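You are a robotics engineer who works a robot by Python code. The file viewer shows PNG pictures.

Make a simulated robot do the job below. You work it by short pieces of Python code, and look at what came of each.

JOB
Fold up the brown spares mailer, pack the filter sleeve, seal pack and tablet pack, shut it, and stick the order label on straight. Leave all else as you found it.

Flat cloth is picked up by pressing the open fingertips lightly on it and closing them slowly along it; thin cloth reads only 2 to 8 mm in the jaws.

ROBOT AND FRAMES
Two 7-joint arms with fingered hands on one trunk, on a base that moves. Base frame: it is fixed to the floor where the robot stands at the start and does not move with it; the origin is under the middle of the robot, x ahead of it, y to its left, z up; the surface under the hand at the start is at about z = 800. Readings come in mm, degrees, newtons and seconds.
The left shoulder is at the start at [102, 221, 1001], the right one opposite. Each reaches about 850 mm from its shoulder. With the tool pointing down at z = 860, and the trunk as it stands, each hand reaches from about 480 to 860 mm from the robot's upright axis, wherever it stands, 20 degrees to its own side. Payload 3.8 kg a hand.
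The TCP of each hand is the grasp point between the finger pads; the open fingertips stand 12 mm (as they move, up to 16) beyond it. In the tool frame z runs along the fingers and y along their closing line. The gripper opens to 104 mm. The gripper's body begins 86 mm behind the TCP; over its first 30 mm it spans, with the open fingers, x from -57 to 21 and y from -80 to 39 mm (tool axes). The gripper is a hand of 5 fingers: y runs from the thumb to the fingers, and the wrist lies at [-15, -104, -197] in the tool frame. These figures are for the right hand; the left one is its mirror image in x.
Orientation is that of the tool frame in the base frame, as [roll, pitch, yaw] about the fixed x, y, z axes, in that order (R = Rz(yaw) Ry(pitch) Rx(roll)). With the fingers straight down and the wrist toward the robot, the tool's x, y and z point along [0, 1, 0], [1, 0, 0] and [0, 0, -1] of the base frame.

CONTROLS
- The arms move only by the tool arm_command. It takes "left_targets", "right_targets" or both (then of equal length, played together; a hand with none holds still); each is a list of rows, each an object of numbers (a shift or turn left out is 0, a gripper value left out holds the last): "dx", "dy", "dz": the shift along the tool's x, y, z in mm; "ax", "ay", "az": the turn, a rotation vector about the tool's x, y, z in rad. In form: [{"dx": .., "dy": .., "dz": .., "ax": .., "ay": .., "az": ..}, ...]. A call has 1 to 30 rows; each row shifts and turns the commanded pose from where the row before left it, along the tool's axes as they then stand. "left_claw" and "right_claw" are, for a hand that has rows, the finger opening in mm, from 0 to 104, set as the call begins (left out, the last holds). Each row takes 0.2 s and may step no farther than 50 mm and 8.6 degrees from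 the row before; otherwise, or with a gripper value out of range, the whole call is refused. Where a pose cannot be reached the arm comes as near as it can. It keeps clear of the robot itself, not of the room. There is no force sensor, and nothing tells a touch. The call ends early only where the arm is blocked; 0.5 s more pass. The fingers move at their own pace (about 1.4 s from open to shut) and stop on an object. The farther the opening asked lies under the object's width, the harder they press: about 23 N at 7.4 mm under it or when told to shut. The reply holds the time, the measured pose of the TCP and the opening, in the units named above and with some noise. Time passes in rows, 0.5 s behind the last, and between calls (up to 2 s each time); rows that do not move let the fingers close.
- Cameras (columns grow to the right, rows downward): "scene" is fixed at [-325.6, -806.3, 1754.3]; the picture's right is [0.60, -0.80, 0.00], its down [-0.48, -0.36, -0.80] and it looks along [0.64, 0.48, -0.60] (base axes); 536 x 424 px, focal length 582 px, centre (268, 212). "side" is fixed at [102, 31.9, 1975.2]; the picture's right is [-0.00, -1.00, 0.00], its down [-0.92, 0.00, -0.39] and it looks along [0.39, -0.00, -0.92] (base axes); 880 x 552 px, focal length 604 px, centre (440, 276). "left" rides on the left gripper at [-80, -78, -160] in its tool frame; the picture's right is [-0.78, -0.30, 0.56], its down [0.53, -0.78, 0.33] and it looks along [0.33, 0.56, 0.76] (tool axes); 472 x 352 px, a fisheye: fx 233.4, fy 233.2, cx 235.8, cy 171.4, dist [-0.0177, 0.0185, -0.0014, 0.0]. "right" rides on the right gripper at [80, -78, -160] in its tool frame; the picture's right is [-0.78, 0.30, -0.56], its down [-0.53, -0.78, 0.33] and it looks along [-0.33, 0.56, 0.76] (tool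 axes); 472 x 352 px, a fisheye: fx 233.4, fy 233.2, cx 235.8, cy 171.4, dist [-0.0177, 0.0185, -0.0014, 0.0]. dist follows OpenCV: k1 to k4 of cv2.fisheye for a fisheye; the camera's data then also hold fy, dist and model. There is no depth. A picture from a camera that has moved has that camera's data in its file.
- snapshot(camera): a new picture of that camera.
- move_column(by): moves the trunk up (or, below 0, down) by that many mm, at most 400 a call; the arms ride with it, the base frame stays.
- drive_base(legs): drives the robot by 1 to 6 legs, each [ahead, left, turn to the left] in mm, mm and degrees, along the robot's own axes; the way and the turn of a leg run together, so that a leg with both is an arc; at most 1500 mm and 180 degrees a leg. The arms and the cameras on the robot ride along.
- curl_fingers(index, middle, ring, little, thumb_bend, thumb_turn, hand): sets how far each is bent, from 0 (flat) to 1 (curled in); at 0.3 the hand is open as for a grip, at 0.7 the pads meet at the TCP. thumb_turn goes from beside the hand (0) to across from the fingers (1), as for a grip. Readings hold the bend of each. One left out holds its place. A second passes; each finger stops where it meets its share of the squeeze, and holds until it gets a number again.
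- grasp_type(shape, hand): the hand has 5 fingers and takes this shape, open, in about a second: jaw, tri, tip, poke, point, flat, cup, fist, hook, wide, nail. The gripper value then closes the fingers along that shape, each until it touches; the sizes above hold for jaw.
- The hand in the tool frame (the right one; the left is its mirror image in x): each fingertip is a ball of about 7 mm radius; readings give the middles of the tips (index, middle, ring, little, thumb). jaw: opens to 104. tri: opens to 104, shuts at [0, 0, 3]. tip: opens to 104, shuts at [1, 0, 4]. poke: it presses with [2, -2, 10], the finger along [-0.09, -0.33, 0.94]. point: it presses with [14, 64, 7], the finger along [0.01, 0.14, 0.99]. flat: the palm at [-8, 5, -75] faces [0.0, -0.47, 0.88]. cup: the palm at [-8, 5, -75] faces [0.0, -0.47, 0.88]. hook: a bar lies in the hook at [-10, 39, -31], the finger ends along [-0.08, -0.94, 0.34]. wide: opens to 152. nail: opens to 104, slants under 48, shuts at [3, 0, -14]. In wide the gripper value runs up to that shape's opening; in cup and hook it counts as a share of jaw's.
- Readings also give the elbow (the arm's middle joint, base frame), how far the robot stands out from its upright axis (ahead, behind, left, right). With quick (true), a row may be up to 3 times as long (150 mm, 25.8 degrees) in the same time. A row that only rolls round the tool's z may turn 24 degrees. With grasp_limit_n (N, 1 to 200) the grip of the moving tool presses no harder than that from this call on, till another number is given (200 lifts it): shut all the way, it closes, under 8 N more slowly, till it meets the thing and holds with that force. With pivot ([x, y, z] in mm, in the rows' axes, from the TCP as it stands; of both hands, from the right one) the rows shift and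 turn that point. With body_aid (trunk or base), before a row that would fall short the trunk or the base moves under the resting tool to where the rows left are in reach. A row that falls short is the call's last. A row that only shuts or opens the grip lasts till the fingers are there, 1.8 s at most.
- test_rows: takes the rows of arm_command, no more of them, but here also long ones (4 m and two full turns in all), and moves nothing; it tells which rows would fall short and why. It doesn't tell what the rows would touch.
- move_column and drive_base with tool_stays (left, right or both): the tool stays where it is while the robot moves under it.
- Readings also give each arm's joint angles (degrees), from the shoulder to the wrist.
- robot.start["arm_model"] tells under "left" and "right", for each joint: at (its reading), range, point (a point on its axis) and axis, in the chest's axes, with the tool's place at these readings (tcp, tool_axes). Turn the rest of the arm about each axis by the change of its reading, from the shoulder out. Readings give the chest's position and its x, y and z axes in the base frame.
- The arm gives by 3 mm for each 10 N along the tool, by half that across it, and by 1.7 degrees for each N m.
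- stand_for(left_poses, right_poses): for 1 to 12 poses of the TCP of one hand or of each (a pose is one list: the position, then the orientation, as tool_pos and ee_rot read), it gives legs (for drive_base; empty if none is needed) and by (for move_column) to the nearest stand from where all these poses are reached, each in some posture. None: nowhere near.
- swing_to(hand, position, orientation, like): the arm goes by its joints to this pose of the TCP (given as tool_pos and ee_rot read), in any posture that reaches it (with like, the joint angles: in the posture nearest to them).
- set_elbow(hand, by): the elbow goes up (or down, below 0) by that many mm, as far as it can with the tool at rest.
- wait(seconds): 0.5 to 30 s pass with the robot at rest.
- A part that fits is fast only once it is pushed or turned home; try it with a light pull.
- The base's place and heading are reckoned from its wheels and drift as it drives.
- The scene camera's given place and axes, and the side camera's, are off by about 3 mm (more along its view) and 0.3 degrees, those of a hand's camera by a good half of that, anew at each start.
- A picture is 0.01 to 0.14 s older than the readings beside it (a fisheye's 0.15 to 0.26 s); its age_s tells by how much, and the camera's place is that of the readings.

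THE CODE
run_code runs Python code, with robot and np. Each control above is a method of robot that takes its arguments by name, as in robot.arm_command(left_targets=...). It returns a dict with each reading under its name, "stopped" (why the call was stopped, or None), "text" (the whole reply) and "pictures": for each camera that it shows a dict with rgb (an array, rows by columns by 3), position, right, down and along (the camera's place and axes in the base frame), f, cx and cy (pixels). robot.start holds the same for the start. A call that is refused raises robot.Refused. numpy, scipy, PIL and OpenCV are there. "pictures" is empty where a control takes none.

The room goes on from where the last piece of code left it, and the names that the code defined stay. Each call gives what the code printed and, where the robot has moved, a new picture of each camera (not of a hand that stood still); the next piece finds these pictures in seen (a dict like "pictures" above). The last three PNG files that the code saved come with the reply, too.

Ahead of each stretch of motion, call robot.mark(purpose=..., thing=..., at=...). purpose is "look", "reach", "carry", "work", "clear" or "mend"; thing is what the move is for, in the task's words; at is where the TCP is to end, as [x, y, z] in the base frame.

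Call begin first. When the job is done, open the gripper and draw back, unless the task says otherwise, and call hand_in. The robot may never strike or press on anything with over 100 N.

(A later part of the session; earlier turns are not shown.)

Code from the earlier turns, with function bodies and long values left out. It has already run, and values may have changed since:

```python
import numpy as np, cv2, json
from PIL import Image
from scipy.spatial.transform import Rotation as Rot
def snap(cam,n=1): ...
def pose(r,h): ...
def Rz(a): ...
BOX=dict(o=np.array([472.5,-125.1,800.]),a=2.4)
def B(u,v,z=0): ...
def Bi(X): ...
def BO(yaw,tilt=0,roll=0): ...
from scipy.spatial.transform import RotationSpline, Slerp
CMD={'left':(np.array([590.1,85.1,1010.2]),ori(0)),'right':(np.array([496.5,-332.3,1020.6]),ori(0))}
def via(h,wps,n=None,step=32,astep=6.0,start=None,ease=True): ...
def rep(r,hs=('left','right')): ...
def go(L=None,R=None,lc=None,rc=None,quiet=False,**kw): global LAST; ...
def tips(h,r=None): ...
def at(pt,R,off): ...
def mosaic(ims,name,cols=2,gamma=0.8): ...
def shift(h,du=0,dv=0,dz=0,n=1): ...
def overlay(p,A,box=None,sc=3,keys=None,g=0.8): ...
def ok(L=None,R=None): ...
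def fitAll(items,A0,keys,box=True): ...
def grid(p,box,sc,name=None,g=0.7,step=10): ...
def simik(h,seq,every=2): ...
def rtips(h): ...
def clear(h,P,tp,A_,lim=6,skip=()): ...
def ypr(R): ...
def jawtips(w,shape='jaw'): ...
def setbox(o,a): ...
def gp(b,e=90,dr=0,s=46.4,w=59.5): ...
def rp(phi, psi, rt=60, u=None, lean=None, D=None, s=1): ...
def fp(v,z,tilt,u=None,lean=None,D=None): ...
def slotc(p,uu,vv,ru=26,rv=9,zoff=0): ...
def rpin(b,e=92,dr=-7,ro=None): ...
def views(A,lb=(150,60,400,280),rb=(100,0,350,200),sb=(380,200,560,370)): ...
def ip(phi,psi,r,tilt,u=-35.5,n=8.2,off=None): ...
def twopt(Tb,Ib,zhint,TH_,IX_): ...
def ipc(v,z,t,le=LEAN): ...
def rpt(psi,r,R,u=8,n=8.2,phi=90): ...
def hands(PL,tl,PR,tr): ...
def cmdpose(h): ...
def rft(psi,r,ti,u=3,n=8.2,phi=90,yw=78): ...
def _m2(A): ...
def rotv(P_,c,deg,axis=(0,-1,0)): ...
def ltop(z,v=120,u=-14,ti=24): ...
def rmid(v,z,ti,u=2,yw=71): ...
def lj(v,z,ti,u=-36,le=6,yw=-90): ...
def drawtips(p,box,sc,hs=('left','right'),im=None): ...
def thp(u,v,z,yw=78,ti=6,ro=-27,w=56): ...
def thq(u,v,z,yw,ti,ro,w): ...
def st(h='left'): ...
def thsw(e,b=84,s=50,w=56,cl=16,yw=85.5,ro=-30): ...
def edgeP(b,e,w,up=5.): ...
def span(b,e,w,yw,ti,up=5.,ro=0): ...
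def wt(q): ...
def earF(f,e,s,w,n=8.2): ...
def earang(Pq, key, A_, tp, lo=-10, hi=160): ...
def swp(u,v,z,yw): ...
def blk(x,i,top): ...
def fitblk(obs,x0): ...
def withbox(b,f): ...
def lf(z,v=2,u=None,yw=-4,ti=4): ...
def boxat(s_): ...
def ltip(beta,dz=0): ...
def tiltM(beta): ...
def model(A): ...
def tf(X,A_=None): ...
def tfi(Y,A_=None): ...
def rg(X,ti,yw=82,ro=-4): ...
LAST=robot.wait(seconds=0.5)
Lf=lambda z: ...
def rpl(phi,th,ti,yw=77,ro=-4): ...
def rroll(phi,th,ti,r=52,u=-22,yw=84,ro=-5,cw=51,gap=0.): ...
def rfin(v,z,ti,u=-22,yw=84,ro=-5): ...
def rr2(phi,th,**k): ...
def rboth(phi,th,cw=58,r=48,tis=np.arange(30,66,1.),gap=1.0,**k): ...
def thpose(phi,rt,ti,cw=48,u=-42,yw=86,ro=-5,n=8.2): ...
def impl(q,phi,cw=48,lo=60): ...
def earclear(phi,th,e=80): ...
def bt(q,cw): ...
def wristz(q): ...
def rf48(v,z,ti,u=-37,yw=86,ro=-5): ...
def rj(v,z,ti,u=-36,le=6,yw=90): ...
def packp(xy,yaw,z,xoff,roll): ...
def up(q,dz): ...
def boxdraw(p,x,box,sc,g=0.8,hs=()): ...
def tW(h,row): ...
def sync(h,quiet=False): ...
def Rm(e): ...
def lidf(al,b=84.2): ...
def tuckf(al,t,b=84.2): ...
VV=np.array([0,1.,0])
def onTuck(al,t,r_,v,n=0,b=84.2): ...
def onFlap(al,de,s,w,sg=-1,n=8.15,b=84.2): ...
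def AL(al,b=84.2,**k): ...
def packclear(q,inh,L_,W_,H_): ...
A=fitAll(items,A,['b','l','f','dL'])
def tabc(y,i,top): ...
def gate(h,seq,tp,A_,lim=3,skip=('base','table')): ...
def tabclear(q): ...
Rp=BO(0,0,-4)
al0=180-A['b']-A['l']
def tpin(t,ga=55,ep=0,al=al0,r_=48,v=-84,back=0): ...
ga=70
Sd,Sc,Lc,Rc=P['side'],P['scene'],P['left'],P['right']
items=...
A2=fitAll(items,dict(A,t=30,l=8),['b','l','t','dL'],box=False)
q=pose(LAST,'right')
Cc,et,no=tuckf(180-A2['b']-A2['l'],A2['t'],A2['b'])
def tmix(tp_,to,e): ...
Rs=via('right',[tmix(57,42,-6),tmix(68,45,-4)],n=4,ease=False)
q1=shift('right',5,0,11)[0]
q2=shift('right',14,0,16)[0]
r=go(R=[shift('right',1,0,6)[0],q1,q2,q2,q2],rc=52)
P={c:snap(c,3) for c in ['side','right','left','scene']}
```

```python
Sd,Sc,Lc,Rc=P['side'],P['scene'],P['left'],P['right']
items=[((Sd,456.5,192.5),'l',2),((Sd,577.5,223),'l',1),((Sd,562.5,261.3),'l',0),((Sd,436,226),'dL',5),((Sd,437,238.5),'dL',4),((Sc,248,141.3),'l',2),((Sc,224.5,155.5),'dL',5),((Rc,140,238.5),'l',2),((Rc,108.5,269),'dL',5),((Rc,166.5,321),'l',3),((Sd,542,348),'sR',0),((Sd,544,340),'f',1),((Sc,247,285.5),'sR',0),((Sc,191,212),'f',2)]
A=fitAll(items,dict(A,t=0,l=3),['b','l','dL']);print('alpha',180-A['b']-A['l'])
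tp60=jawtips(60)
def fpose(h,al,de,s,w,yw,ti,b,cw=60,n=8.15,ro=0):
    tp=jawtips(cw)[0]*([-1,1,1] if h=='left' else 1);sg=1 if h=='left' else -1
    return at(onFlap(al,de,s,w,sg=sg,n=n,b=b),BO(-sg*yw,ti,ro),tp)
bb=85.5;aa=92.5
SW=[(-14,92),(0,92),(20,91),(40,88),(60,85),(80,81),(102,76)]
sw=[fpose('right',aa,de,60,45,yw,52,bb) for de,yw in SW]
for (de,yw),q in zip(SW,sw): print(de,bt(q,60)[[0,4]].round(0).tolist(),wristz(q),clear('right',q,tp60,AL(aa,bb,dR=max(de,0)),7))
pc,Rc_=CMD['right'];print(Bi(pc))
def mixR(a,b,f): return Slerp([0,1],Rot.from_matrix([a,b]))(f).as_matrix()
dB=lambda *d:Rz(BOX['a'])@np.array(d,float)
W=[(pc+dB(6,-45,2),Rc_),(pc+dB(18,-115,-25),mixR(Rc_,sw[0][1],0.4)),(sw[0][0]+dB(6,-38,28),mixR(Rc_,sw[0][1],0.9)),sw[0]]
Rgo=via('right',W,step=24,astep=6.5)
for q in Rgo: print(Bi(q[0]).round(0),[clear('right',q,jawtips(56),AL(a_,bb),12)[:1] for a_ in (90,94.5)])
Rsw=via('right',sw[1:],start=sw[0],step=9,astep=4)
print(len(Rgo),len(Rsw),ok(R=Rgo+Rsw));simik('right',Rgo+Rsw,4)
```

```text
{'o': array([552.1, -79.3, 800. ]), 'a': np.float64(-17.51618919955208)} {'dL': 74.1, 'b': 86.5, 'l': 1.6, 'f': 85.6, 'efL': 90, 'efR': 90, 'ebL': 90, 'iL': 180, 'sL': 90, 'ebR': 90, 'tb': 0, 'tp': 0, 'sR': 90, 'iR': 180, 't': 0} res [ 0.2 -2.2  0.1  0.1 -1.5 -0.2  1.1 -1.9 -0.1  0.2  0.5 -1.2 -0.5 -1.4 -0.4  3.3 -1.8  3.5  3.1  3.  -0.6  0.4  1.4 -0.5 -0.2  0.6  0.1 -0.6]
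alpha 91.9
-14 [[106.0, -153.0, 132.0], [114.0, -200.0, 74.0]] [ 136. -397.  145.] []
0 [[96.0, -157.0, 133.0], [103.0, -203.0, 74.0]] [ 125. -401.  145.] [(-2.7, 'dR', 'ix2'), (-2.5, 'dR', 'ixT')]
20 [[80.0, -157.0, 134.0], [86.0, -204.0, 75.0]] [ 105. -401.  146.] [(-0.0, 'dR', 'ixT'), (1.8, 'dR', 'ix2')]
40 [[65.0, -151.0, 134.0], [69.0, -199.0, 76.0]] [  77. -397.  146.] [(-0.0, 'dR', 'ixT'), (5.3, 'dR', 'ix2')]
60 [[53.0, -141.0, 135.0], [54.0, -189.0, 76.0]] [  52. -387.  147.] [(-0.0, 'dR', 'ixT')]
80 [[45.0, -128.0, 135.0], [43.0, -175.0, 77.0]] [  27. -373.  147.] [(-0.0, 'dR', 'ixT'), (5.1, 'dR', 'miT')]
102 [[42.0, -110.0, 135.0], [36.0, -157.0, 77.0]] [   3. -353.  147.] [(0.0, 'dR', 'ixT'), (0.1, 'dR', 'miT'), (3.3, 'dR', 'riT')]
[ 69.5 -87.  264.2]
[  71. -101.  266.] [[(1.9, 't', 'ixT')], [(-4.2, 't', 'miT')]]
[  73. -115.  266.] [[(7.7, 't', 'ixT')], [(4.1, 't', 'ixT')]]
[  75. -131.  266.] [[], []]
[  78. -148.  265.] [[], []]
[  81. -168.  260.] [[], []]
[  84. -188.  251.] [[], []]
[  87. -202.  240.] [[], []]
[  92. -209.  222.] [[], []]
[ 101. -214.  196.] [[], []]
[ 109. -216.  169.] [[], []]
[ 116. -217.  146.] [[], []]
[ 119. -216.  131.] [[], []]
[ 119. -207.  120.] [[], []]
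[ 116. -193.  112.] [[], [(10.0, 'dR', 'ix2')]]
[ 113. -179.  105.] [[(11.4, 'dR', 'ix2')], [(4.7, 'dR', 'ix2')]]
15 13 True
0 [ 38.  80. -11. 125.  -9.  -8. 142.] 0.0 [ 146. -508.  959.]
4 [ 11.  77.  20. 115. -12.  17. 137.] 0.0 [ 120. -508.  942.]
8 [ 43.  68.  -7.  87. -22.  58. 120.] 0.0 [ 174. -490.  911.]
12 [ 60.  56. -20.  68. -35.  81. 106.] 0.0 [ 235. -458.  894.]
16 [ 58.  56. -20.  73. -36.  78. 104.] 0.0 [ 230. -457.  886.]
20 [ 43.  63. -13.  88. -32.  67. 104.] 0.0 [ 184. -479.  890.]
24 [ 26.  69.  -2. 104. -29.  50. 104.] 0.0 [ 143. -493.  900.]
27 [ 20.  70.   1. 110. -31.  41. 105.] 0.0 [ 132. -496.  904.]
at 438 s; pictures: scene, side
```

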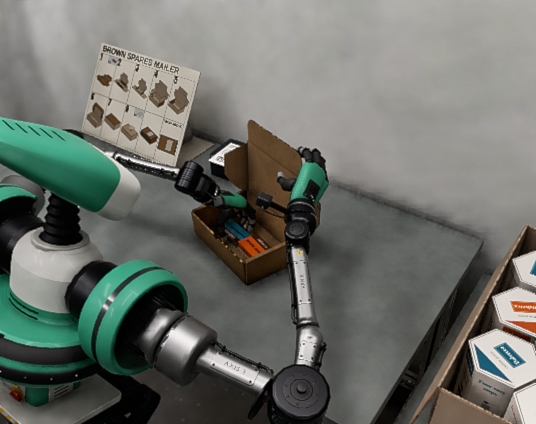

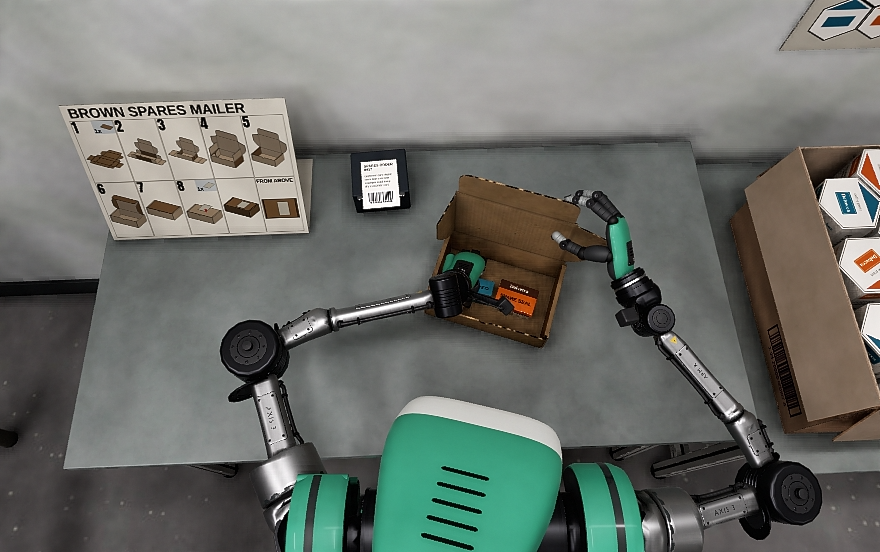

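```python
SW=[(-16,92,51),(0,92,51),(20,91,48.5),(40,88,46),(60,85,43.5),(80,81,41.5),(100,77,40)]
sw=[fpose('right',aa,de,66,w,yw,52,bb) for de,yw,w in SW]
W=[(pc+dB(9,-20,1),Rc_),(pc+dB(12,-55,2),Rc_),(pc+dB(20,-118,-25),mixR(Rc_,sw[0][1],0.4)),(sw[0][0]+dB(6,-34,26),mixR(Rc_,sw[0][1],0.9)),sw[0]]
Rgo=via('right',W,step=24,astep=6.5)
if gate('right',Rgo[2:],jawtips(56),AL(93.5,bb),6):
    robot.mark(purpose='reach',thing='right dust flap of the brown spares mailer',at=sw[0][0].round(0).tolist())
    r=go(R=Rgo,rc=60);st('right')
    P={c:snap(c,3) for c in ['side','right','left','scene']}
    mosaic([overlay(P['side'],A,(410,150,670,360),3.4),overlay(P['right'],A,(95,60,350,330),2.8,keys=['l','dR','sR']),grid(P['scene'],(205,110,365,290),4,step=20,g=0.6)],'a.png',gamma=1)
```

```text
right least clearance ((9.5, 'dR', 'ix2'), 12)
t 442.5 stopped: None
  right box [ 116.4 -185.   112.1] err [-0.4 -1.2  0.9] rot err [ 0.  -0.2 -0.2] w 59.5 q [ 62  55 -24  69 -36  80 103] elb [ 246 -453  894]
right idx [ 109.9 -159.4  139.2] mid [ 127.  -158.9  139.2] ring [ 142.9 -161.3  142.7] th [ 117.2 -205.8   79.5] bend [0.47, 0.47, 0.47, 0.47, 0.47, 1.0]
at 443 s; pictures: scene, right, side, a.png
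```

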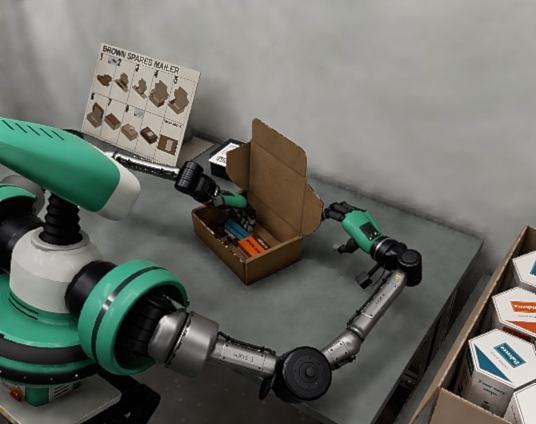

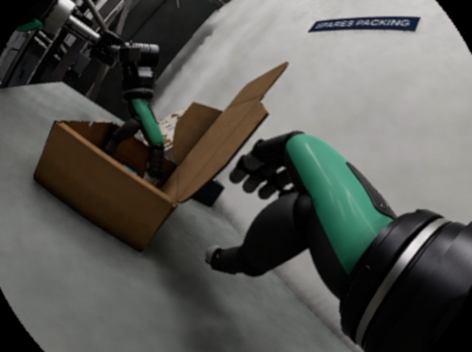

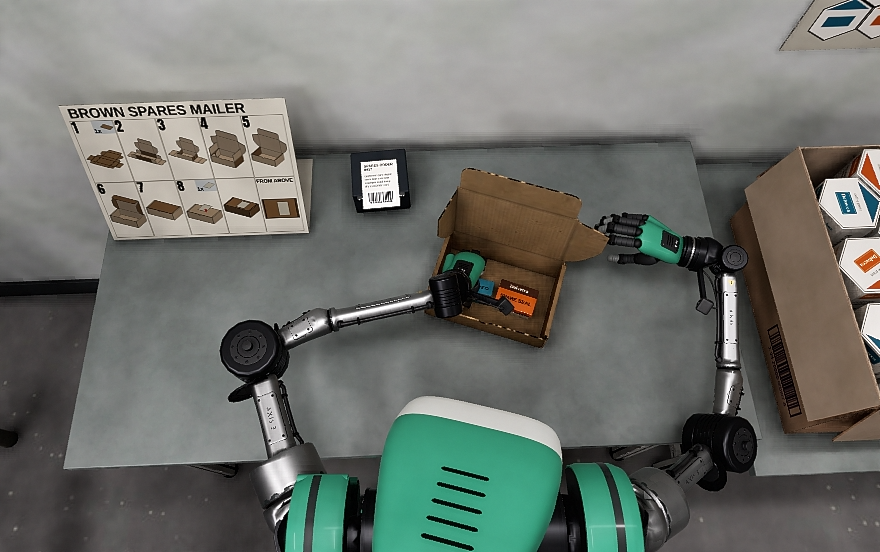

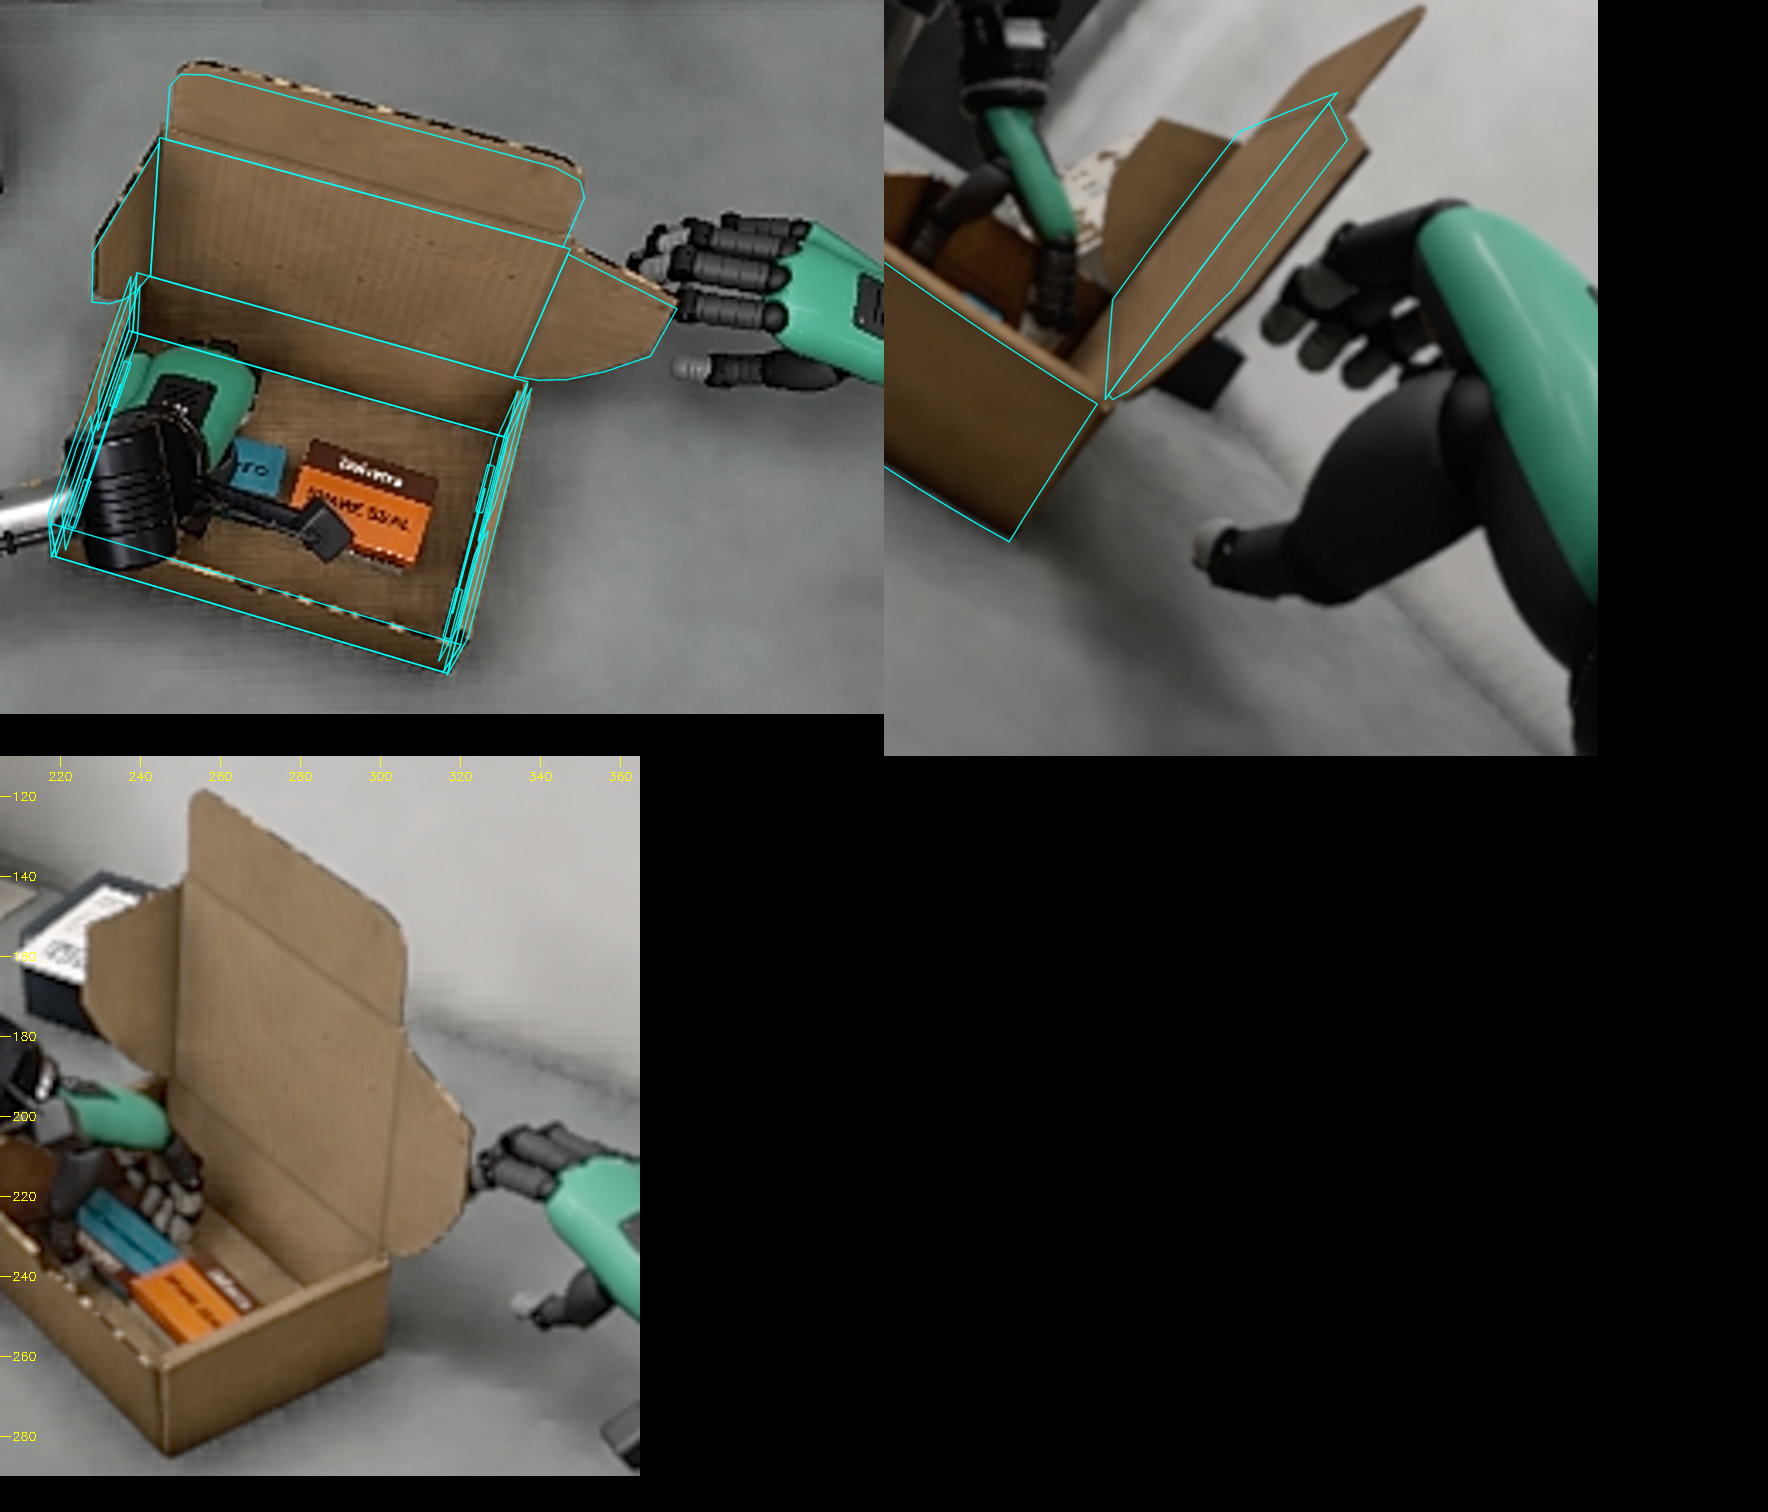

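```python
import inspect
A.update(b=85.3,l=0.7)
P={c:snap(c,3) for c in ['left','right','side','scene']}
views(A,lb=(0,0,472,352),rb=(0,0,472,352),sb=(380,180,620,380))
Image.fromarray(P['side']['rgb']).save('b.png');Image.fromarray(P['scene']['rgb']).resize((1072,848),Image.BICUBIC).save('c.png')
rep(LAST);st('left');st('right')
for q in sw: print(Bi(q[0]).round(1), wristz(q))
```

```text
t 442.5 stopped: None
  left box [ 1.4 43.7 15.2] err [ 1.7 -1.5  8.2] rot err [-0.1 -0.6  0.1] w 61.7 q [111  28 -91 106  59 -68  68] elb [ 371  335 1014]
  right box [ 116.4 -185.   112.1] err [-0.4 -1.2  0.9] rot err [ 0.  -0.2 -0.2] w 59.5 q [ 62  55 -24  69 -36  80 103] elb [ 246 -453  894]
left idx [39.8 37.4 12.2] mid [39.2 54.8 11.3] ring [39.1 70.2 13.9] th [-36.4  43.6  11.6] bend [0.46, 0.46, 0.46, 0.45, 0.47, 1.0]
right idx [ 109.9 -159.4  139.2] mid [ 127.  -158.9  139.2] ring [ 142.9 -161.3  142.7] th [ 117.2 -205.8   79.5] bend [0.47, 0.47, 0.47, 0.47, 0.47, 1.0]
[ 116.4 -183.7  111.2] [ 139. -402.  151.]
[ 102.7 -188.   111.8] [ 125. -407.  151.]
[  85.2 -185.4  112.6] [ 104. -404.  152.]
[  69.5 -177.8  113.2] [  77. -398.  153.]
[  57.8 -166.4  113.6] [  54. -386.  153.]
[  50.2 -153.   113.9] [  31. -372.  153.]
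[  47.  -139.   113.9] [  12. -356.  153.]
at 443 s; pictures: b.png, c.png
```

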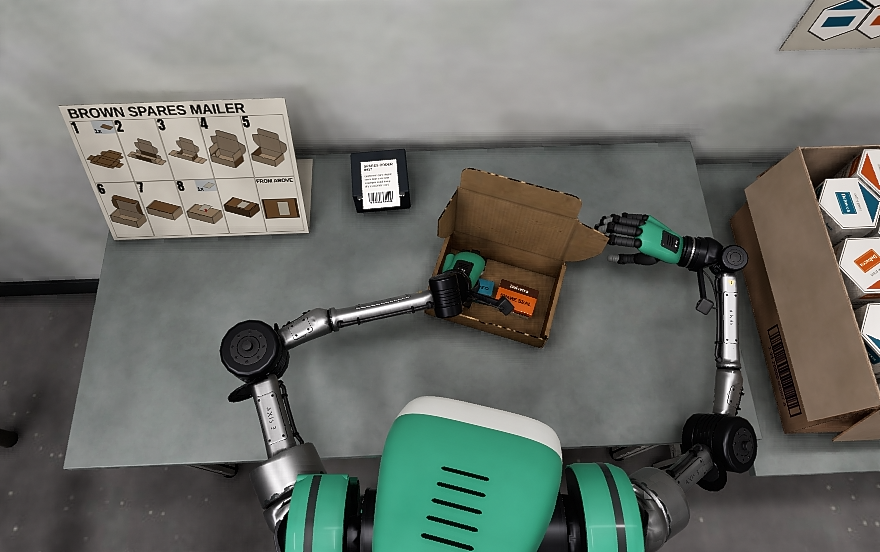

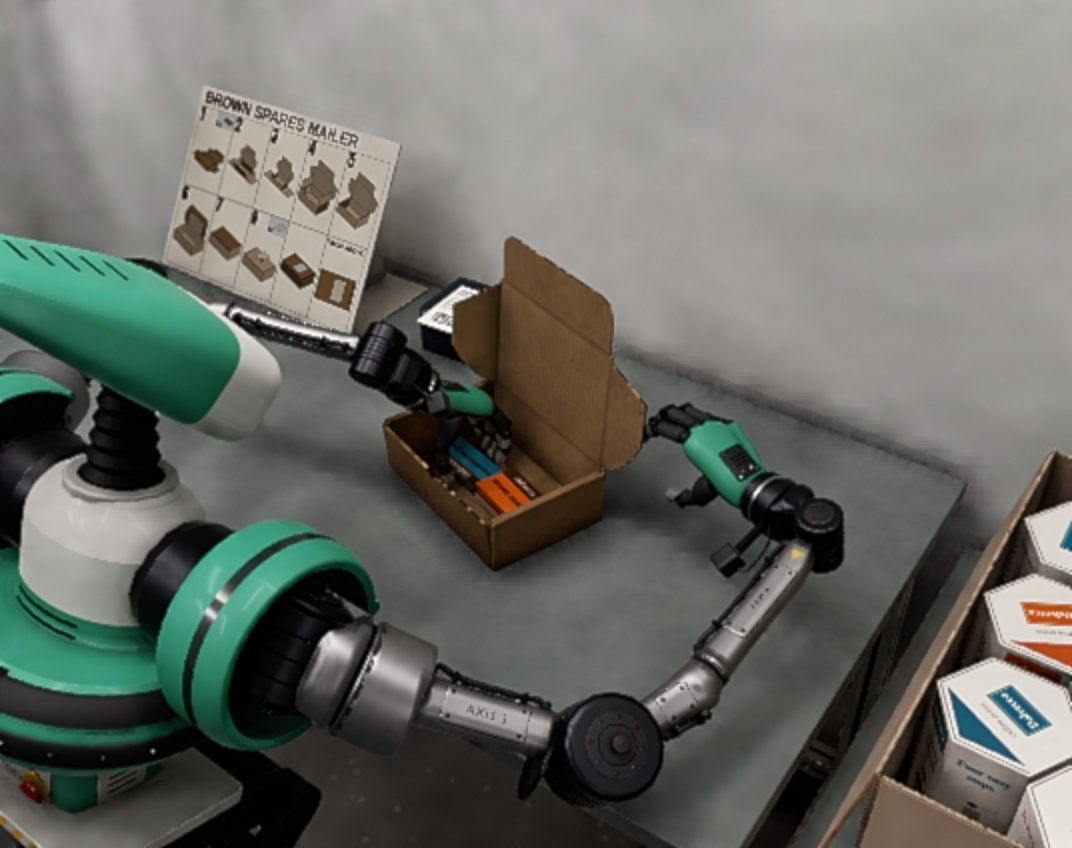

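View a.png

```text
The path a.png is not an absolute path, it should start with `/`. Maybe you meant /a.png?
```

```python
import os
print(os.getcwd())
views(A,lb=(100,0,400,260),rb=(50,0,350,260),sb=(420,150,620,360))
```

```text
/workdir/runs/start0
at 443 s; pictures: a.png
```

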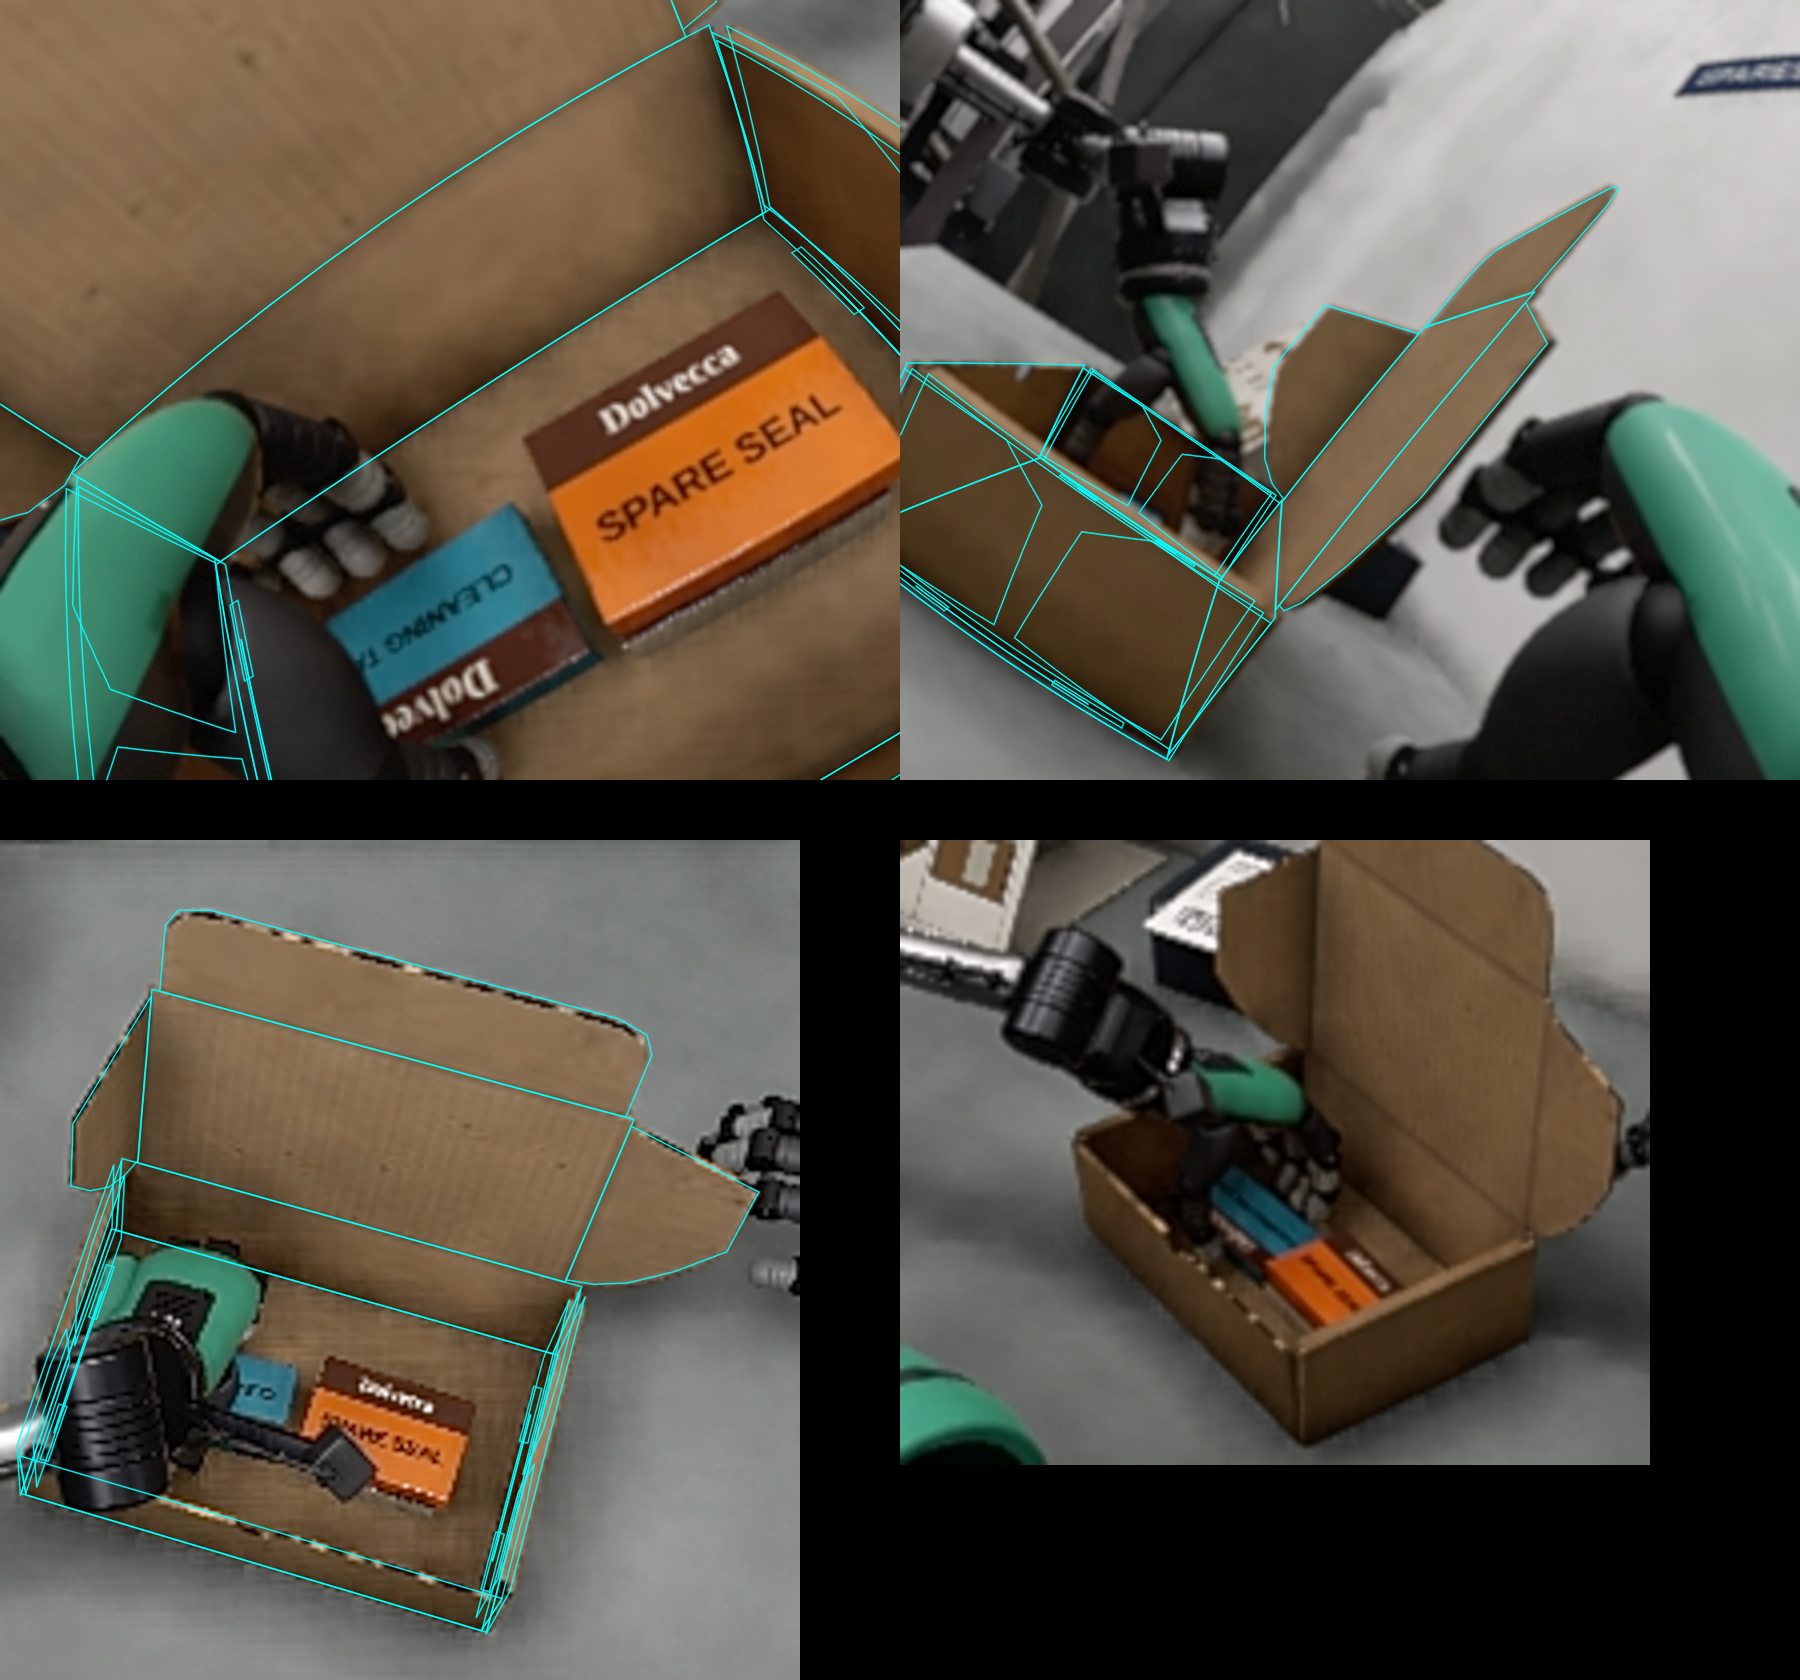

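```python
robot.mark(purpose='work',thing='right dust flap of the brown spares mailer',at=[float(x) for x in sw[-1][0]])
Rr=via('right',sw[1:4],step=9,astep=4)
Ll=via('left',[(B(-1,45,2.5),Rp)],n=2)
print(len(Rr),ok(Ll,Rr))
r=go(Ll,Rr)
st('right')
P={c:snap(c,2) for c in ['left','right','side','scene']}
views(AL(90,85.3,dR=50),lb=(100,0,400,260),rb=(50,0,350,260),sb=(420,150,620,360))
```

```text
7 True
t 444.4 stopped: None
  left box [ 1.5 43.4 14.9] err [ 1.9 -2.2 12.4] rot err [-0.1 -0.6  0.1] w 61.7 q [111  28 -91 105  59 -69  68] elb [ 375  336 1013]
  right box [  70.2 -179.   113.3] err [ 0.4 -1.3  0.1] rot err [ 0.2 -0.2 -0.1] w 58.4 q [ 44  66 -15  89 -28  66 102] elb [ 181 -485  901]
right idx [  64.3 -154.9  138.4] mid [  82.6 -153.7  140.4] ring [  98.2 -157.2  143.9] th [  69.5 -199.8   80.7] bend [0.49, 0.47, 0.47, 0.47, 0.47, 1.0]
at 444 s; pictures: scene, right, side, a.png
```

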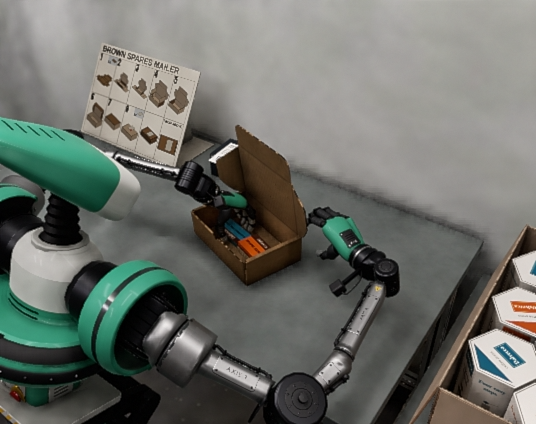

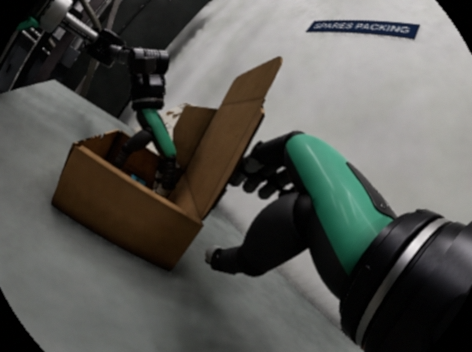

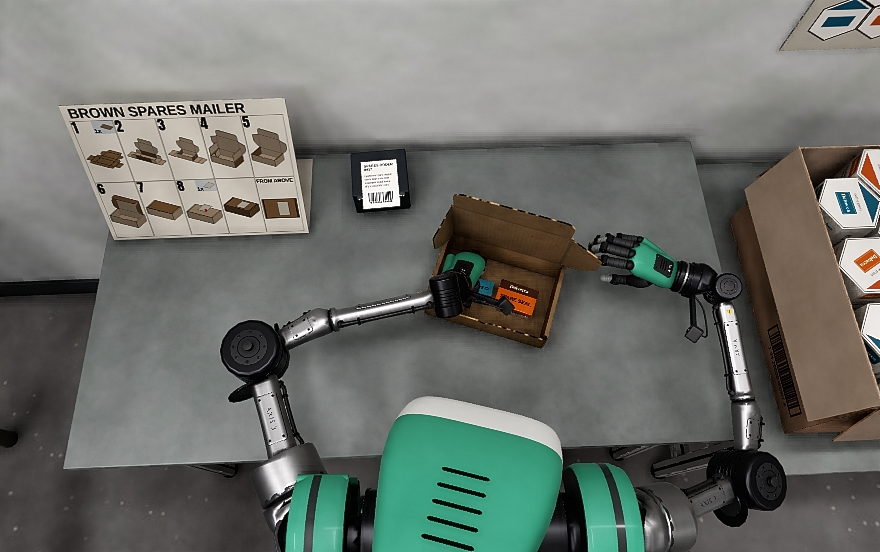

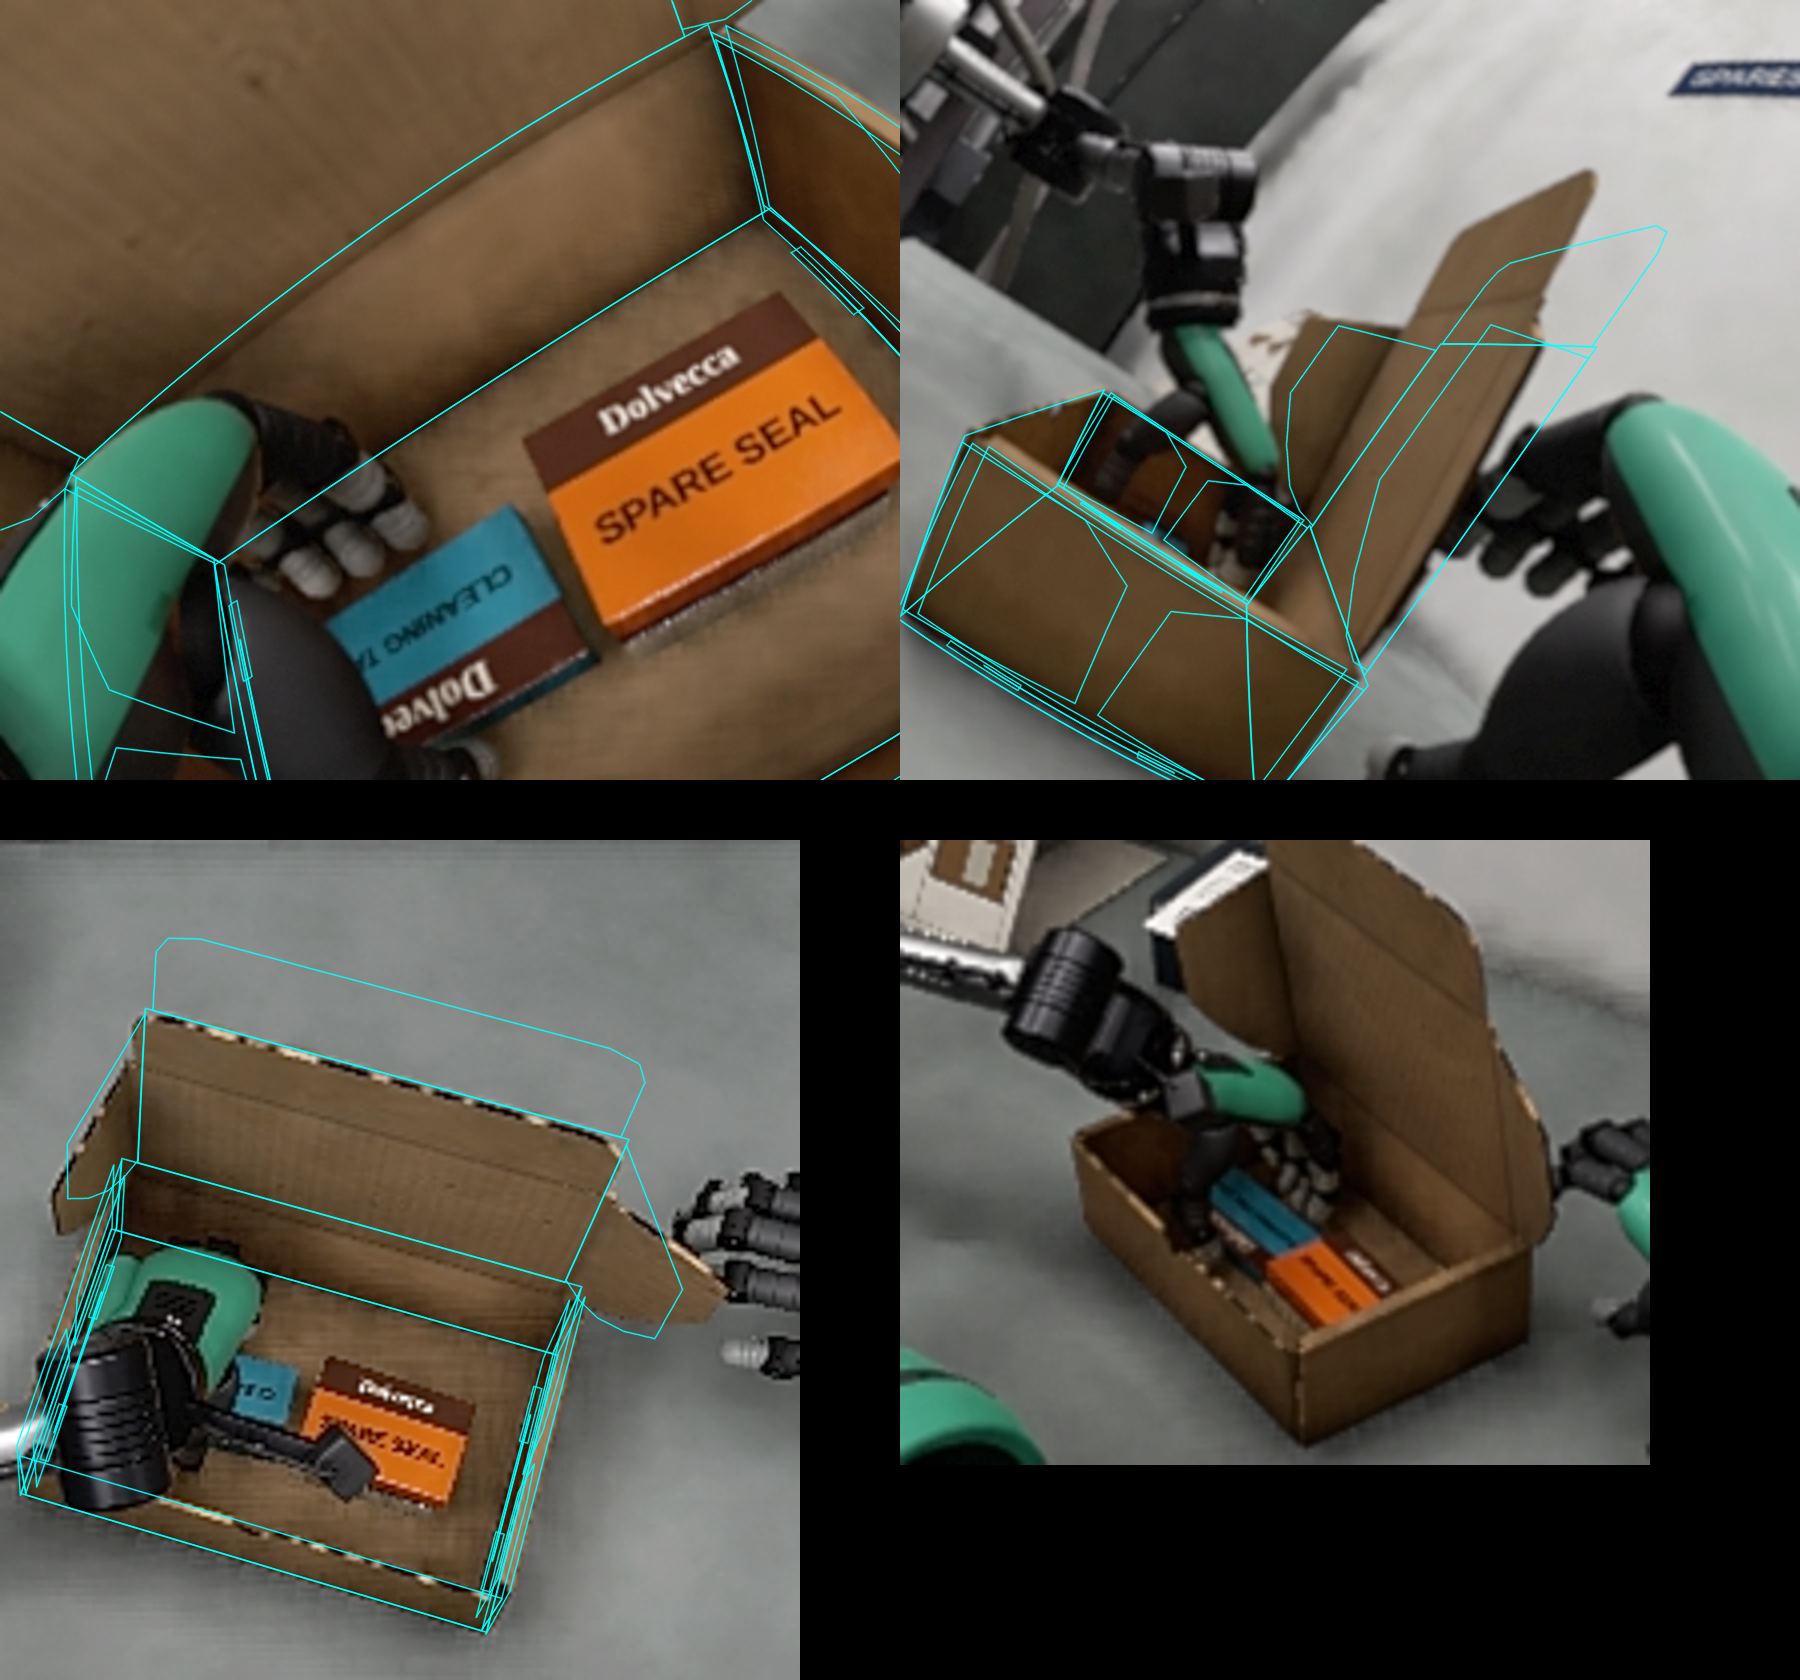

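```python
S=P['side'];Rc=P['right'];Sc=P['scene']
it=[((S,601.75,264),'dR',5),((S,571.75,238.75),'l',1),((S,453.25,205.75),'l',2),((S,432.5,239.25),'dL',5),((Rc,50+(1308-900)/3,315/3),'dL',5),((Rc,50+(1402-900)/3,328/3),'l',2),((Rc,50+(1543-900)/3,297/3),'l',1)]
A1=fitAll(it,AL(80,86,dR=20),['b','l','dR','dL'],box=False)
print(180-A1['b']-A1['l'])
views(A1,lb=(100,0,400,260),rb=(50,0,350,260),sb=(420,150,620,360))
def flapc(X,al,de,b,sg=-1):
    H,es,en=lidf(al,b);d=np.radians(de);Y=np.array(X)-H-sg*111.7*VV
    return np.round([Y@es,Y@(np.sin(d)*en+sg*np.cos(d)*VV),Y@(-np.cos(d)*en+sg*np.sin(d)*VV)],1)
for t_ in tips('right'): print(flapc(t_,180-A1['b']-A1['l'],A1['dR'],A1['b']))
```

```text
{'o': array([552.1, -79.3, 800. ]), 'a': np.float64(-17.51618919955208)} {'dL': 73.5, 'b': 93.2, 'l': 3.7, 'f': 85.6, 'efL': 90, 'efR': 90, 'ebL': 90, 'iL': 180, 'sL': 90, 'ebR': 90, 'tb': 0, 'tp': 0, 'sR': 90, 'iR': 180, 't': 0, 'dR': 18.3} res [-0.2 -0.2  1.8 -0.1 -1.7 -0.5 -0.1 -0.1 -1.8 -0.2  1.6 -2.7 -0.8  1.4]
83.1
[65.8 41.8 11. ]
[65.7 35.  28.1]
[67.2 33.3 44.3]
[73.1 36.6 62.2]
[ 7.9 85.  23.4]
at 444 s; pictures: a.png
```

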